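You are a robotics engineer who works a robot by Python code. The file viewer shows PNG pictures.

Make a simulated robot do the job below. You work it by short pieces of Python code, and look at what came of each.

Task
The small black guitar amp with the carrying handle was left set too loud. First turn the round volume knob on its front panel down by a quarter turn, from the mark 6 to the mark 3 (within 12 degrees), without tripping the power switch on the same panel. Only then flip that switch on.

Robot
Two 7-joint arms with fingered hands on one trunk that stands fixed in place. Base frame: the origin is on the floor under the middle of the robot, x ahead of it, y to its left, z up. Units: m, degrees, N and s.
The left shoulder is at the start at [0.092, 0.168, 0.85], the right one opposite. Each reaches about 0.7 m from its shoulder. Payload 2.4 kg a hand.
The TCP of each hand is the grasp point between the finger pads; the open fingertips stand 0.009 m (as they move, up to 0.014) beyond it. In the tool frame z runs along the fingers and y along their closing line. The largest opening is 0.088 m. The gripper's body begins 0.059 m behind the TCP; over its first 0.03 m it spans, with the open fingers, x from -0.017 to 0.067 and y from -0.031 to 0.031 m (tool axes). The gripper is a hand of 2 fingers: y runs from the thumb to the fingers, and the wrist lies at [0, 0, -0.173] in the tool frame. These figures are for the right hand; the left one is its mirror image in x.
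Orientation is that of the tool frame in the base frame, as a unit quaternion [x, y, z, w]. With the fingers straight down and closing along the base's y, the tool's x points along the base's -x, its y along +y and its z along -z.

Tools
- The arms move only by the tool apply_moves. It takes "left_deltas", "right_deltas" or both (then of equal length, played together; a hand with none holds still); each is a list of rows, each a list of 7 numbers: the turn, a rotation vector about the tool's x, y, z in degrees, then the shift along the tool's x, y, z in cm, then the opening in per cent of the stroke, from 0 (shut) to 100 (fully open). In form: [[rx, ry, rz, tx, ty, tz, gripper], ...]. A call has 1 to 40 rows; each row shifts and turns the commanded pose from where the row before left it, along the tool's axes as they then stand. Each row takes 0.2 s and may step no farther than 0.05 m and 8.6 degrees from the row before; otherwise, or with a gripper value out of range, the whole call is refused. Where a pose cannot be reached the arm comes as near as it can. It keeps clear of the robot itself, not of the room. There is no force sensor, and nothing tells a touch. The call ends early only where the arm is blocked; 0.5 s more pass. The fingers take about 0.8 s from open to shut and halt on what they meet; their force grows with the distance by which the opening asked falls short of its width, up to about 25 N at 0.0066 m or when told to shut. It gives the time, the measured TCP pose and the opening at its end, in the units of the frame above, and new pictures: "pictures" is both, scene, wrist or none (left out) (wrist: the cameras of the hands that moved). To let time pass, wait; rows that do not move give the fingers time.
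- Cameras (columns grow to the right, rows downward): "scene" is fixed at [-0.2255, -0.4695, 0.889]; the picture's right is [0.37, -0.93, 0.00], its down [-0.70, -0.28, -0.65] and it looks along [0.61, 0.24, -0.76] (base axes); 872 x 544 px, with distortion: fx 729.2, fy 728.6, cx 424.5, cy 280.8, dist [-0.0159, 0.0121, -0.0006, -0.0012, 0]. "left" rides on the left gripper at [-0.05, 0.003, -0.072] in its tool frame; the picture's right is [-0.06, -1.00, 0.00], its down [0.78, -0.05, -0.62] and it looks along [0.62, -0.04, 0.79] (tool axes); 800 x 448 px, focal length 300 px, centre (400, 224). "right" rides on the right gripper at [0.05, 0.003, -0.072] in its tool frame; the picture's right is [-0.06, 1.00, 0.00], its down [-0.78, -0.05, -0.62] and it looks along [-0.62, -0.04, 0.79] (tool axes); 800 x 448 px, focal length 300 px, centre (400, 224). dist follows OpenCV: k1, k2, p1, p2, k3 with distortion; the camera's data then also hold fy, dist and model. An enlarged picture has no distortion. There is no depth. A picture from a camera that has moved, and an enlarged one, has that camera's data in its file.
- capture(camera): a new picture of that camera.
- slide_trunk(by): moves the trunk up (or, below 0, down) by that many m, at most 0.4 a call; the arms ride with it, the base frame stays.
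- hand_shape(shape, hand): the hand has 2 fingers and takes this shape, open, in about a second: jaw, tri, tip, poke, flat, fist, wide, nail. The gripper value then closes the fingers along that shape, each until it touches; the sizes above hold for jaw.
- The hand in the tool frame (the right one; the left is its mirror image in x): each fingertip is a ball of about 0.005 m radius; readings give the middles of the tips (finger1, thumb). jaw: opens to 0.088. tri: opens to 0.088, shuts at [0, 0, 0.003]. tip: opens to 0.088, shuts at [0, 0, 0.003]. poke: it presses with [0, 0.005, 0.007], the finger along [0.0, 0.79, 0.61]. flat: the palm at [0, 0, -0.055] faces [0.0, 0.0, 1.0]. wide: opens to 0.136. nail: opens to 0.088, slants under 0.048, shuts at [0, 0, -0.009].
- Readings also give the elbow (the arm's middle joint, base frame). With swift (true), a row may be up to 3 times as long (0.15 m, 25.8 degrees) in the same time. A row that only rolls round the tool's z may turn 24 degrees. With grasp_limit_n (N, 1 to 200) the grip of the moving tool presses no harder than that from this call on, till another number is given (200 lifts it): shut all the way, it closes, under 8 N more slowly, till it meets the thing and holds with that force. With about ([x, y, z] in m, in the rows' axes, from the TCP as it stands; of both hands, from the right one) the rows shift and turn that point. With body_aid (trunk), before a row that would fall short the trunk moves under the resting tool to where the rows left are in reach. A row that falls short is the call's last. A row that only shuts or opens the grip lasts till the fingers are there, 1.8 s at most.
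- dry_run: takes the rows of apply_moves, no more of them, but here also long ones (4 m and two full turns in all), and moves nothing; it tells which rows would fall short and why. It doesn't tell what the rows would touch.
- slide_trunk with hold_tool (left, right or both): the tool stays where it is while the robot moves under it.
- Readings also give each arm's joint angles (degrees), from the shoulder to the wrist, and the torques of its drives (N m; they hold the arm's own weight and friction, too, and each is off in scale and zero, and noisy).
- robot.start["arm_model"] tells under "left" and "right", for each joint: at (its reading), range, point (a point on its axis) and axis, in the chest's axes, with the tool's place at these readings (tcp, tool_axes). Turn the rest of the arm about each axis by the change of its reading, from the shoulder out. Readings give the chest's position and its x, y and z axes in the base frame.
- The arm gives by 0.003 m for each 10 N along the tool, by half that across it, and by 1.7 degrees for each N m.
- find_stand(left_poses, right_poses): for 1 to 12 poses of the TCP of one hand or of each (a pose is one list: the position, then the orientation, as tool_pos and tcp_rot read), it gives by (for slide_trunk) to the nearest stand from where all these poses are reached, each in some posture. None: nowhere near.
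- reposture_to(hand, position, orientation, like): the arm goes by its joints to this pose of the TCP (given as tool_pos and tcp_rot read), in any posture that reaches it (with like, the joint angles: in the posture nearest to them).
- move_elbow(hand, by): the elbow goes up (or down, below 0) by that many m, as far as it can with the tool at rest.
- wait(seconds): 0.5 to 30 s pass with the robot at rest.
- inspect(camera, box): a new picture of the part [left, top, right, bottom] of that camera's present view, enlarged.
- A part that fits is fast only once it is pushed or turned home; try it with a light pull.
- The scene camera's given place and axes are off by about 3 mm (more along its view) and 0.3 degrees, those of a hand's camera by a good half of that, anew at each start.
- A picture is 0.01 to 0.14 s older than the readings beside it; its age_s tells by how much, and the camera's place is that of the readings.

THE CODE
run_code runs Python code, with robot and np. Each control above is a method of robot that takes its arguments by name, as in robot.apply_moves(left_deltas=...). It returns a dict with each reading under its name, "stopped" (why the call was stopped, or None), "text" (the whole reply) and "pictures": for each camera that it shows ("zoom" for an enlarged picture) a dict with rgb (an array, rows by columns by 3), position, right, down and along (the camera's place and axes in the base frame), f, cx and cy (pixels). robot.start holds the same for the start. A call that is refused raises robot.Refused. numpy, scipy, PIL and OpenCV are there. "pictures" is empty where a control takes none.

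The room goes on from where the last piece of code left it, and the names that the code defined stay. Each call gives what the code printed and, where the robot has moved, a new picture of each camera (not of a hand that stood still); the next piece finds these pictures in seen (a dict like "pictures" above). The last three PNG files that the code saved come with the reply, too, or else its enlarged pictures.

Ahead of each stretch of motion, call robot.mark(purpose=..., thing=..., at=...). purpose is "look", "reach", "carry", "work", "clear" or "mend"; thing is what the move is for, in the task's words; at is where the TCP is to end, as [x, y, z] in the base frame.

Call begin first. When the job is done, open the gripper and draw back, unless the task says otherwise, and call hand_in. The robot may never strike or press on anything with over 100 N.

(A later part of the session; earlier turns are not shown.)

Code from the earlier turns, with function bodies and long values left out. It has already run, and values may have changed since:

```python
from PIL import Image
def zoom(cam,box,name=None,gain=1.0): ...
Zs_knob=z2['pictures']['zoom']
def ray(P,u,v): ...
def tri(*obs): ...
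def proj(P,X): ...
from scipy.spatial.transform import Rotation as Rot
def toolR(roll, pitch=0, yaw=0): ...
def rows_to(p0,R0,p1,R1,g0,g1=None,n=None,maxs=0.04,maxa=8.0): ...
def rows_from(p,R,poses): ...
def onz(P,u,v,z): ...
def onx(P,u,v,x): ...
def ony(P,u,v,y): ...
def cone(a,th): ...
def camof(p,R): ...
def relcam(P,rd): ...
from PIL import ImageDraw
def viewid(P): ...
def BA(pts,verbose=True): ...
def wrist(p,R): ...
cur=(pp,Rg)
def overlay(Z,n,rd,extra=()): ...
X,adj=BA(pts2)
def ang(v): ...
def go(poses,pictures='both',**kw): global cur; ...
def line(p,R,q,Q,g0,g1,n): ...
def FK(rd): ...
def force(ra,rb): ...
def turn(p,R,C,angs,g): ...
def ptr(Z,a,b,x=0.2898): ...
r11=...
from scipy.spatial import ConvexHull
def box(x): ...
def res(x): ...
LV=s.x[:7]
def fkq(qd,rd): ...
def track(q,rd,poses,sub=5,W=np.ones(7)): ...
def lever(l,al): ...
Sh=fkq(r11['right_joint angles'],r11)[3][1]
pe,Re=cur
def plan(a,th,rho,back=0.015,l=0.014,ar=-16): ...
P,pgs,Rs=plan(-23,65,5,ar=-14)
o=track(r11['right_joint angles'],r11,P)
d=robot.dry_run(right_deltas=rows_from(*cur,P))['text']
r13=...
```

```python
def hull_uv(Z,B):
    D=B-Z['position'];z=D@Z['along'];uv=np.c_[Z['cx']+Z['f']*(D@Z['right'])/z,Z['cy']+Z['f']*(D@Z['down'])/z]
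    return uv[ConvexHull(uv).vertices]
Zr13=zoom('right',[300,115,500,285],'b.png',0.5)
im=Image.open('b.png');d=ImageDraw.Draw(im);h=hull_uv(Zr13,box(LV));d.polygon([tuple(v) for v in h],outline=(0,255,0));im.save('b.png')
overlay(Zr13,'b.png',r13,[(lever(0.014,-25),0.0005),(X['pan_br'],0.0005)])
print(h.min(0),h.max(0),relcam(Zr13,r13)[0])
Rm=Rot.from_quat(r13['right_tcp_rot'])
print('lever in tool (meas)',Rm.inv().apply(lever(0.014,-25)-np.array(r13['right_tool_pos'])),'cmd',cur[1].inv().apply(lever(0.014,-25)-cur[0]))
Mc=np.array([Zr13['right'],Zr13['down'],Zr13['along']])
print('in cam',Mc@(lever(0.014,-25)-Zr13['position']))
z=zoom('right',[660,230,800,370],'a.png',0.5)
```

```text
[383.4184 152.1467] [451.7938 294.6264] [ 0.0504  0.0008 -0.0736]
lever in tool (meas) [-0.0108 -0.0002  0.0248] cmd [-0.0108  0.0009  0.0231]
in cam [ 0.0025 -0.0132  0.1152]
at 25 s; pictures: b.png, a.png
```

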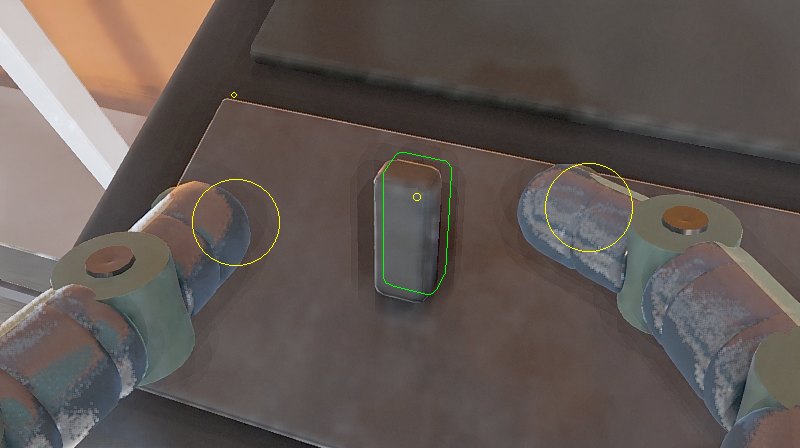

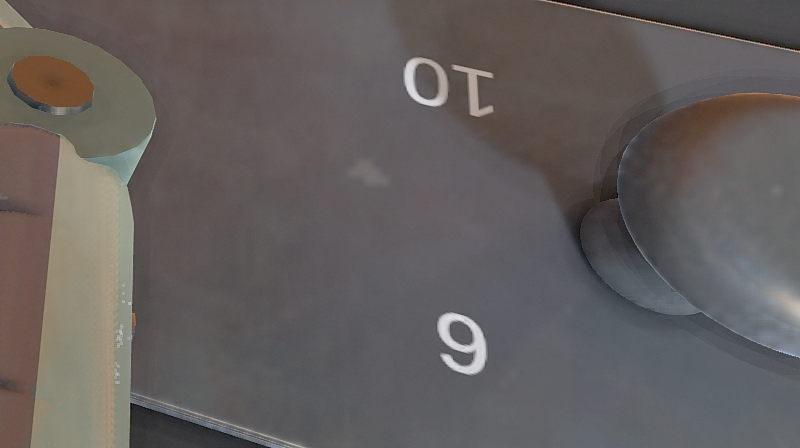

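```python
corr=Rs.apply([0,0.0007,0.0007]);pgs2=pgs+corr
poses=line(cur[0],cur[1],pgs2,Rs,35,28,4)+[(pgs2,Rs,28)]
o=track(r13['right_joint angles'],r13,poses);print(np.array([x[1][0] for x in o]).round(3))
d=robot.dry_run(right_deltas=rows_from(*cur,poses))['text'];print(d)
if d.startswith('every') and max(x[1][0] for x in o)<0.142:
    r14=go(poses)
    Zr14=zoom('right',[300,115,500,285],'b.png',0.5)
    im=Image.open('b.png');d=ImageDraw.Draw(im);h=hull_uv(Zr14,box(LV));d.polygon([tuple(v) for v in h],outline=(0,255,0));im.save('b.png')
    overlay(Zr14,'b.png',r14,[(lever(0.014,-25),0.0005),(X['pan_br'],0.0005)])
    Mc=np.array([Zr14['right'],Zr14['down'],Zr14['along']]);print('in cam',Mc@(lever(0.014,-25)-Zr14['position']))
```

```text
[0.095 0.105 0.115 0.129 0.129]
every row is in reach
right fingertips at the last pose, as now bent (base frame): [[0.296, -0.407, 0.233], [0.293, -0.445, 0.248]]
stopped None
{'time_s': 26.1, 'right_tool_pos': [0.2942, -0.4237, 0.2433], 'right_tcp_rot': [-0.001, 0.957, -0.185, 0.222], 'right_width': 0.0242, 'right_shape': 'jaw', 'right_fingertips': [[0.0002, 0.0168, 0.0034], [0.0005, -0.0165, 0.0032]], 'right_joint angles': [18.2, 17.8, 20.1, 29.0, 37.3, -5.9, -142.8], 'right_joint torques': [1.28, 3.28, 0.99, 1.35, -0.09, 0.05, 0.02], 'right_elbow': [0.1237, -0.258, 0.5943], "right joints allow a turn about the tool's z of": [360.0, -240.0], 'chest position': [0.0761, -0.0016, 0.8553]}
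cmd [ 0.2944 -0.425   0.2427] err [-0.0002  0.0013  0.0006] [ 0.0015 -0.1864  0.0811]
in cam [ 0.0004 -0.0087  0.0904]
at 26 s; pictures: scene, right, b.png
```

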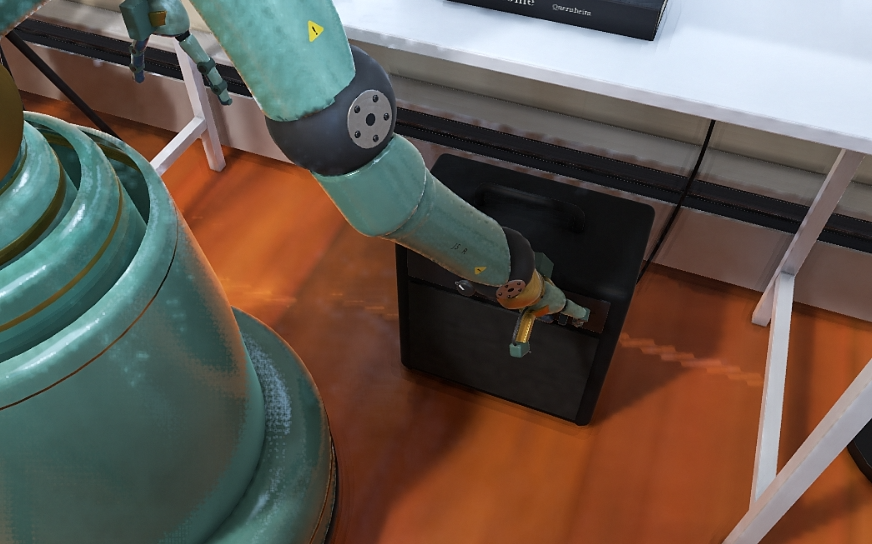

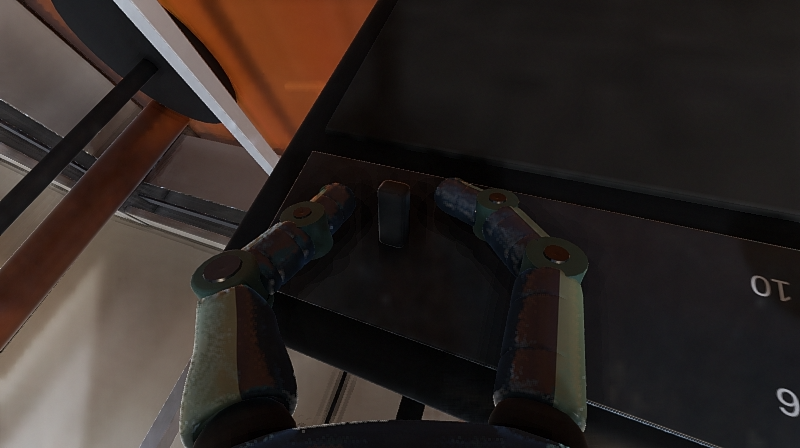

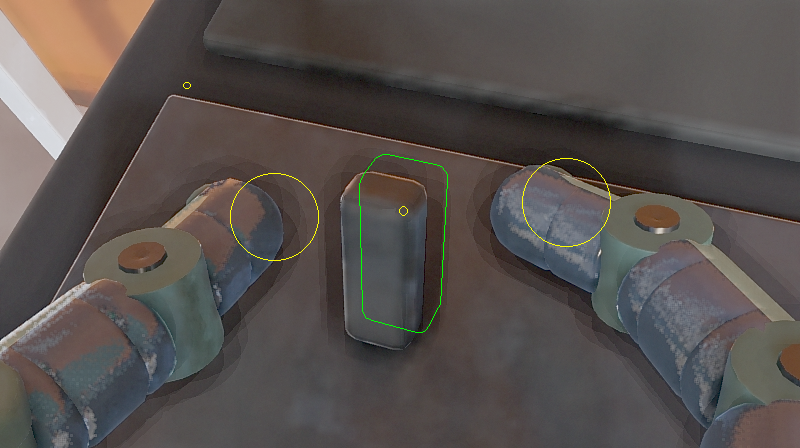

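```python
Zs14=zoom('scene',[435,250,505,320],'a.png',0.8)
```

```text
at 26 s; pictures: a.png
```

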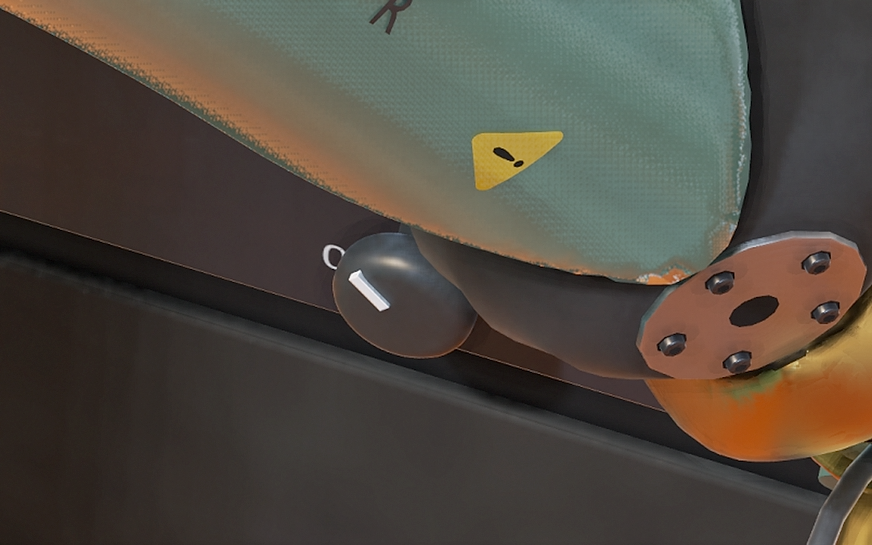

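```python
print('ptr',ptr(Zs14,(385,308),(354,277)),'start',ptr(Zs_knob,(404,314),(441,302)))
base=pgs2-lever(0.014,-25)
poses=[(pgs2,Rs,0)]+[(lever(0.014,al)+base,Rs,0) for al in (-15,0,14,25,25)]
o=track(r14['right_joint angles'],r14,poses);print(np.array([x[1][0] for x in o]).round(3))
d=robot.dry_run(right_deltas=rows_from(*cur,poses))['text'];print(d)
if d.startswith('every') and abs(ptr(Zs14,(385,308),(354,277))+45)<8:
    robot.mark(purpose='work',thing='power switch',at=list(poses[-1][0]))
    r15=go(poses,grasp_limit_n=10)
    Zr15=zoom('right',[270,115,500,295],'b.png',0.5)
    Zs15=zoom('scene',[530,280,620,350],'a.png',0.7)
    print(force(r14,r15))
```

```text
ptr -46.24654585568806 start 46.76668952553455
[0.129 0.122 0.115 0.111 0.108 0.108]
every row is in reach
right fingertips at the last pose, as now bent (base frame): [[0.296, -0.41, 0.246], [0.293, -0.441, 0.258]]
stopped None
{'time_s': 28.5, 'right_tool_pos': [0.2931, -0.4244, 0.2536], 'right_tcp_rot': [0.0, 0.958, -0.184, 0.22], 'right_width': 0.0061, 'right_shape': 'jaw', 'right_fingertips': [[-0.0006, 0.0086, 0.0028], [-0.0002, -0.0079, 0.0033]], 'right_joint angles': [14.6, 13.6, 30.4, 40.2, 25.9, -13.3, -140.4], 'right_joint torques': [2.09, 5.23, 1.59, 2.92, -0.08, 0.74, 0.05], 'right_elbow': [0.1073, -0.2444, 0.5883], "right joints allow a turn about the tool's z of": [360.0, -230.0], 'chest position': [0.0761, -0.0016, 0.8553]}
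cmd [ 0.2944 -0.425   0.2545] err [-0.0013  0.0006 -0.0009] [-0.1045  0.0795  0.1738]
(array([-1.3103,  0.0677,  8.4341]), array([-0.0898, -0.1544, -0.009 , -0.0686,  0.0133,  0.0235,  0.0301]))
at 29 s; pictures: scene, right, b.png, a.png
```

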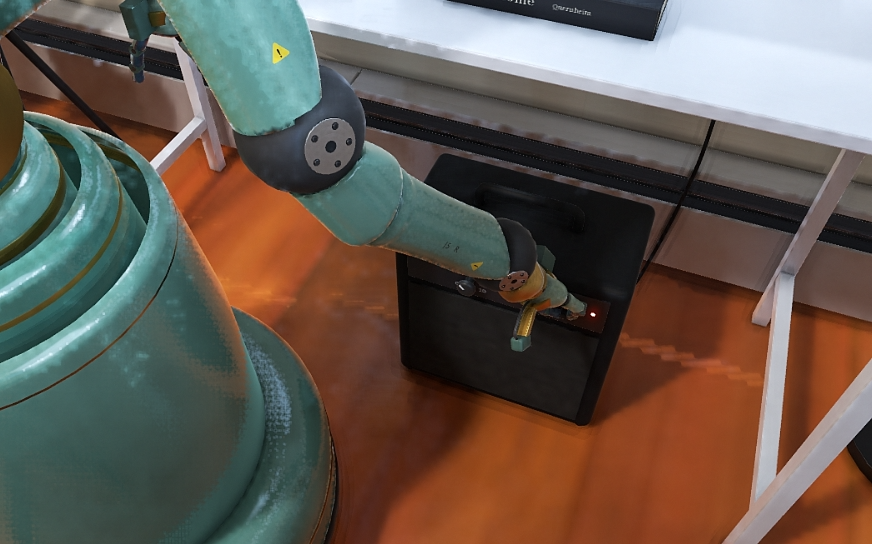

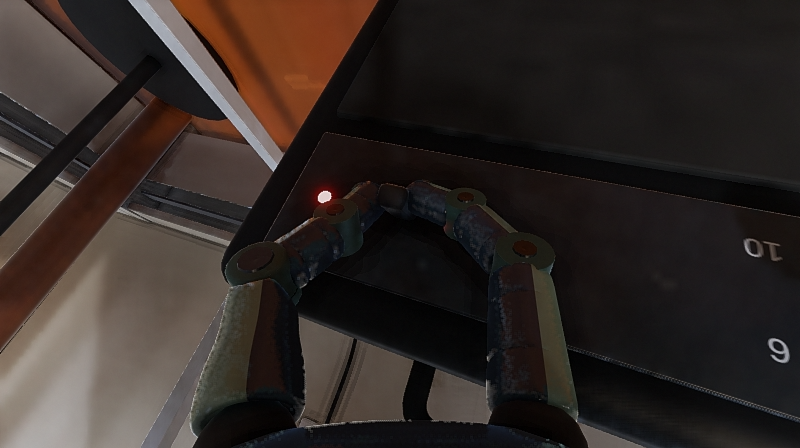

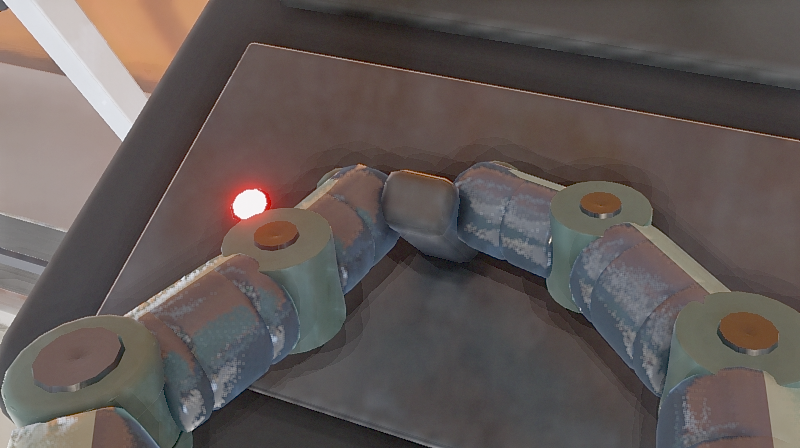

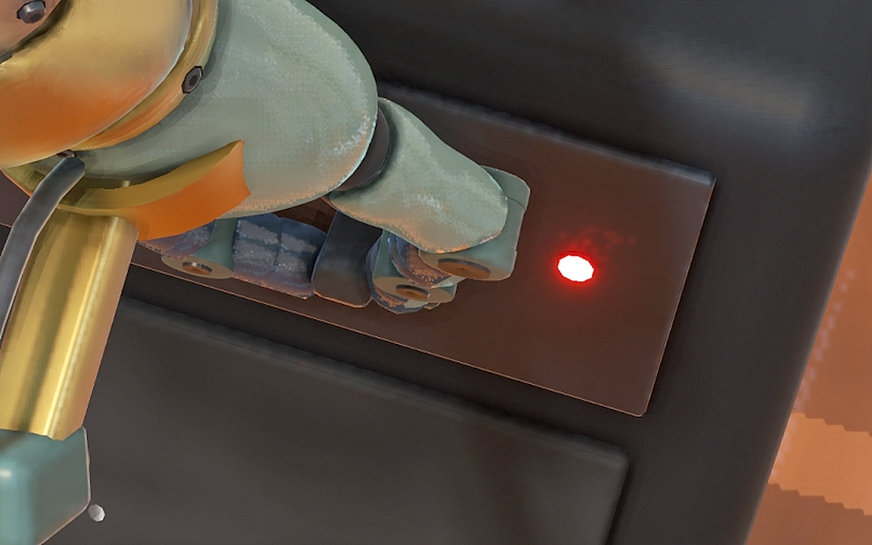

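```python
for al in (15,20,25):
    print(al,proj(Zr15,lever(0.0195,al))+np.array([250,203])-proj(Zr15,X['lamp']),'seen tip (420,203)')
pe,Re=cur
p_a=pe+np.array([-0.028,0,0.008]);p_b=np.array([0.19,-0.44,0.29]);Rb=cone(-8,62)
poses=[(pe,Re,35)]+line(pe,Re,p_a,Re,35,50,2)+line(p_a,Re,p_b,Rb,50,100,4)
o=track(r15['right_joint angles'],r15,poses);print(np.array([x[1] for x in o]).round(3))
d=robot.dry_run(right_deltas=rows_from(*cur,poses))['text'];print(d)
if d.startswith('every'):
    robot.mark(purpose='clear',thing='power switch',at=list(p_b))
    r16=go(poses)
    Zs16=zoom('scene',[380,140,680,440],'a.png',0.8)
    Zs16k=zoom('scene',[435,250,505,320],'b.png',0.8)
    Zs16s=zoom('scene',[530,280,620,350],'c.png',0.6)
```

```text
15 [414.0369 186.6672] seen tip (420,203)
20 [410.0475 200.6556] seen tip (420,203)
25 [406.3914 214.9426] seen tip (420,203)
[[ 0.108 -0.246  0.59 ]
 [ 0.09  -0.241  0.588]
 [ 0.073 -0.237  0.588]
 [ 0.048 -0.252  0.595]
 [ 0.027 -0.268  0.606]
 [ 0.01  -0.283  0.618]
 [-0.002 -0.29   0.627]]
every row is in reach
right fingertips at the last pose, as now bent (base frame): [[0.19, -0.432, 0.287], [0.19, -0.447, 0.289]]
stopped None
{'time_s': 31.3, 'right_tool_pos': [0.1869, -0.4402, 0.2921], 'right_tcp_rot': [-0.015, 0.968, -0.068, 0.24], 'right_width': 0.0863, 'right_shape': 'jaw', 'right_fingertips': [[-0.0003, 0.0488, 0.0024], [0.0001, -0.0486, 0.0029]], 'right_joint angles': [-12.0, 22.5, 25.3, 59.9, 75.6, -26.9, -163.8], 'right_joint torques': [-2.26, 4.54, 2.01, 1.02, 0.02, -0.01, -0.03], 'right_elbow': [-0.0057, -0.2831, 0.6241], "right joints allow a turn about the tool's z of": [360.0, -10.0], 'chest position': [0.0756, -0.0018, 0.8553]}
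cmd [ 0.19 -0.44  0.29] err [-0.0031 -0.0002  0.0021] [0.0838 0.1649 0.1892]
at 31 s; pictures: scene, right, a.png, b.png, c.png
```

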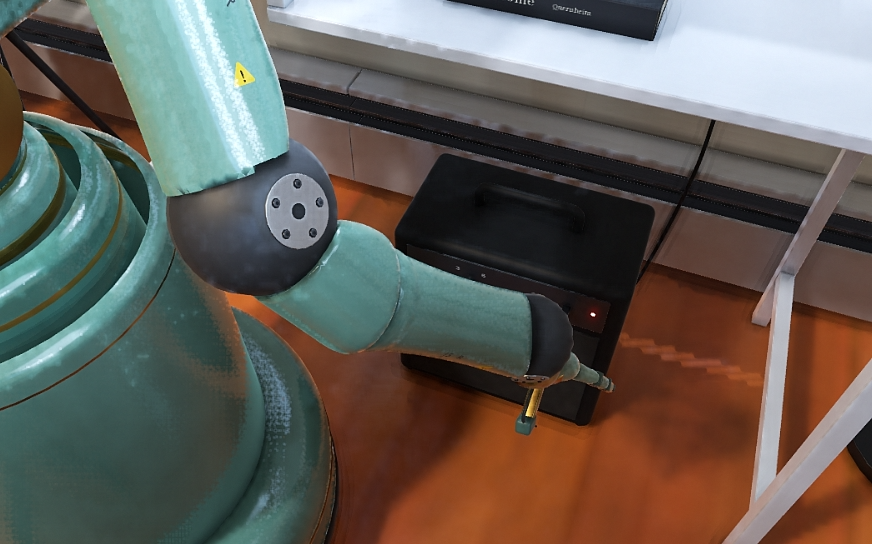

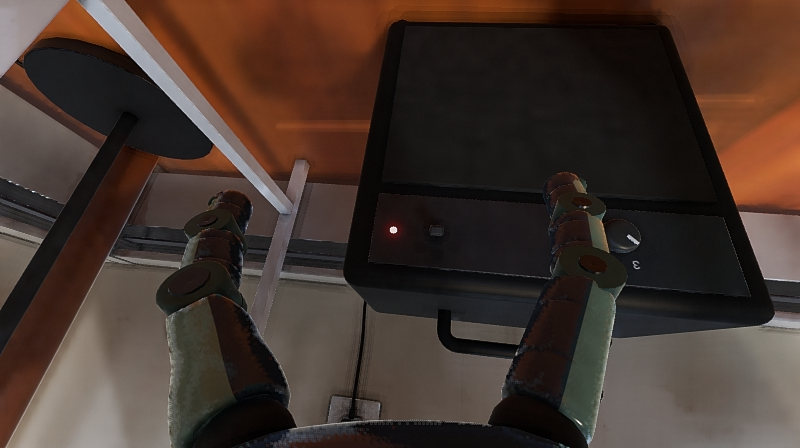

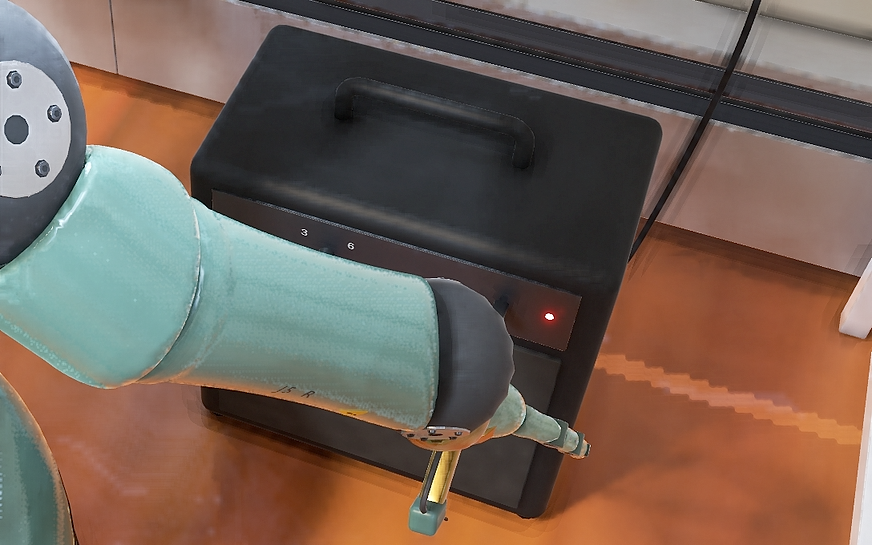

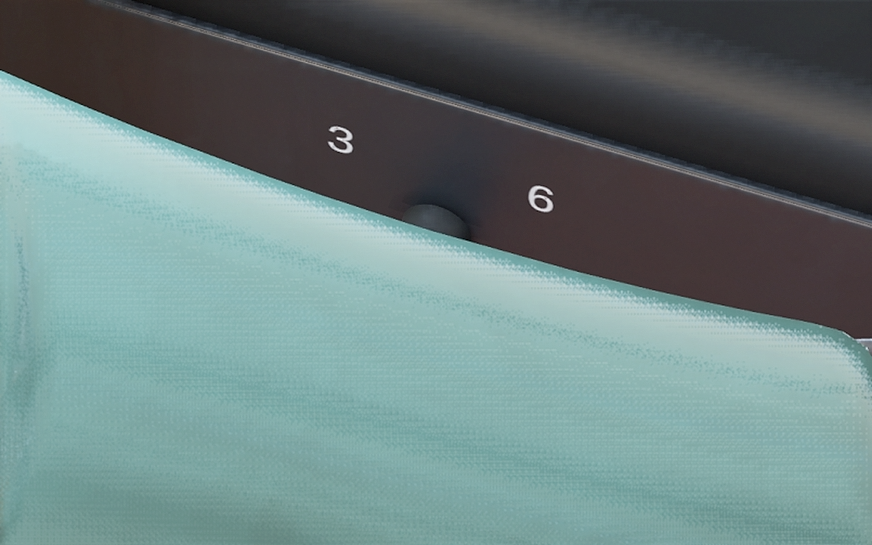

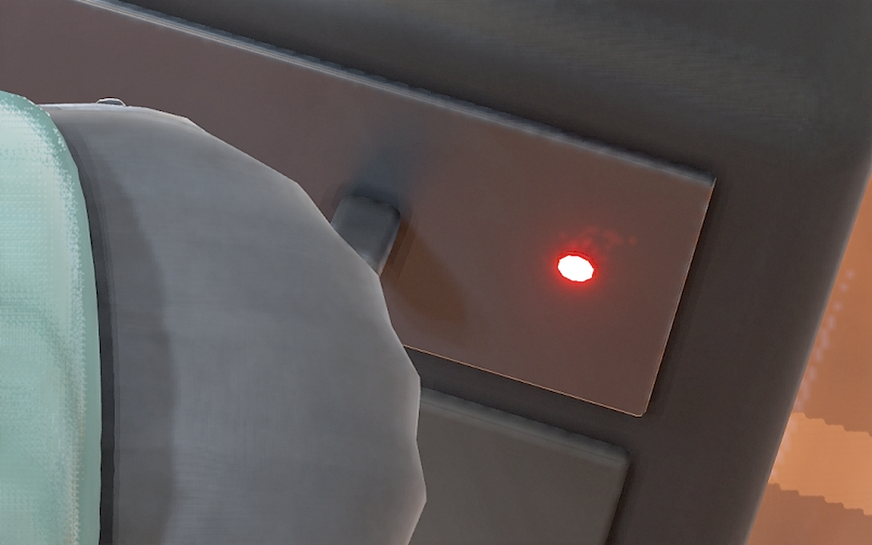

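```python
Zk=zoom('right',[585,205,675,280],'a.png',0.6)
Zw=zoom('right',[375,200,465,260],'b.png',0.5)
im=Image.open('b.png');d=ImageDraw.Draw(im);L2=LV.copy();L2[2]=np.radians(25)
d.polygon([tuple(v) for v in hull_uv(Zw,box(L2))],outline=(0,255,0));u_,v_=proj(Zw,X['lamp']);d.ellipse([u_-3,v_-3,u_+3,v_+3],outline=(0,0,255));im.save('b.png')
g=Zk['rgb'].astype(float).mean(2);import cv2
n,lab,st,cen=cv2.connectedComponentsWithStats((g>0.6*g[100:260,300:560].max()).astype(np.uint8))
for i in range(1,n):
    if st[i,4]>300:
        vv,uu=np.nonzero(lab==i);Q=np.array([onx(Zk,a,b,0.2898) for a,b in zip(uu[::5],vv[::5])]);e=np.linalg.svd(Q-Q.mean(0))[2][0];e*=np.sign(e[2])
        print(st[i],Q.mean(0),ang(e))
```

```text
[ 382  175   75   66 1522] [ 0.2898 -0.3071  0.2518] -42.90636816273236
[417 334  41  48 697] [ 0.2898 -0.3086  0.2679] -2.340569543198213
at 31 s; pictures: a.png, b.png
```

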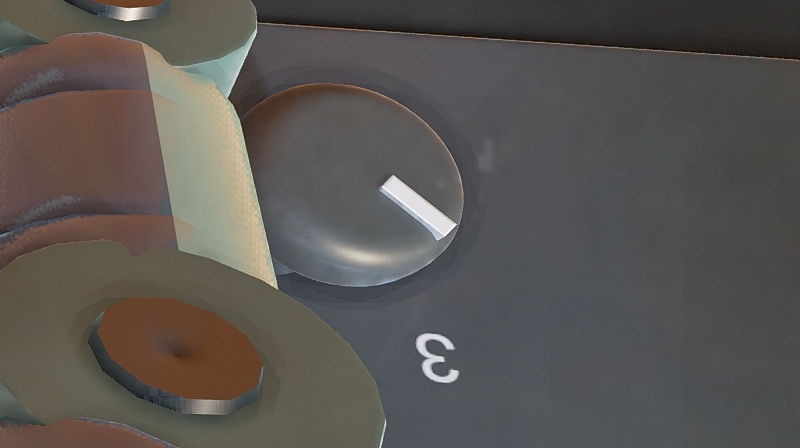

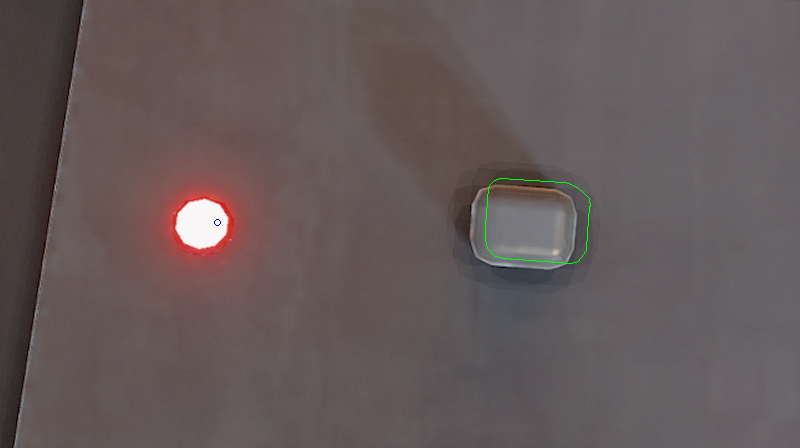

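Request:
hand_in()

```text
Handed in.
```

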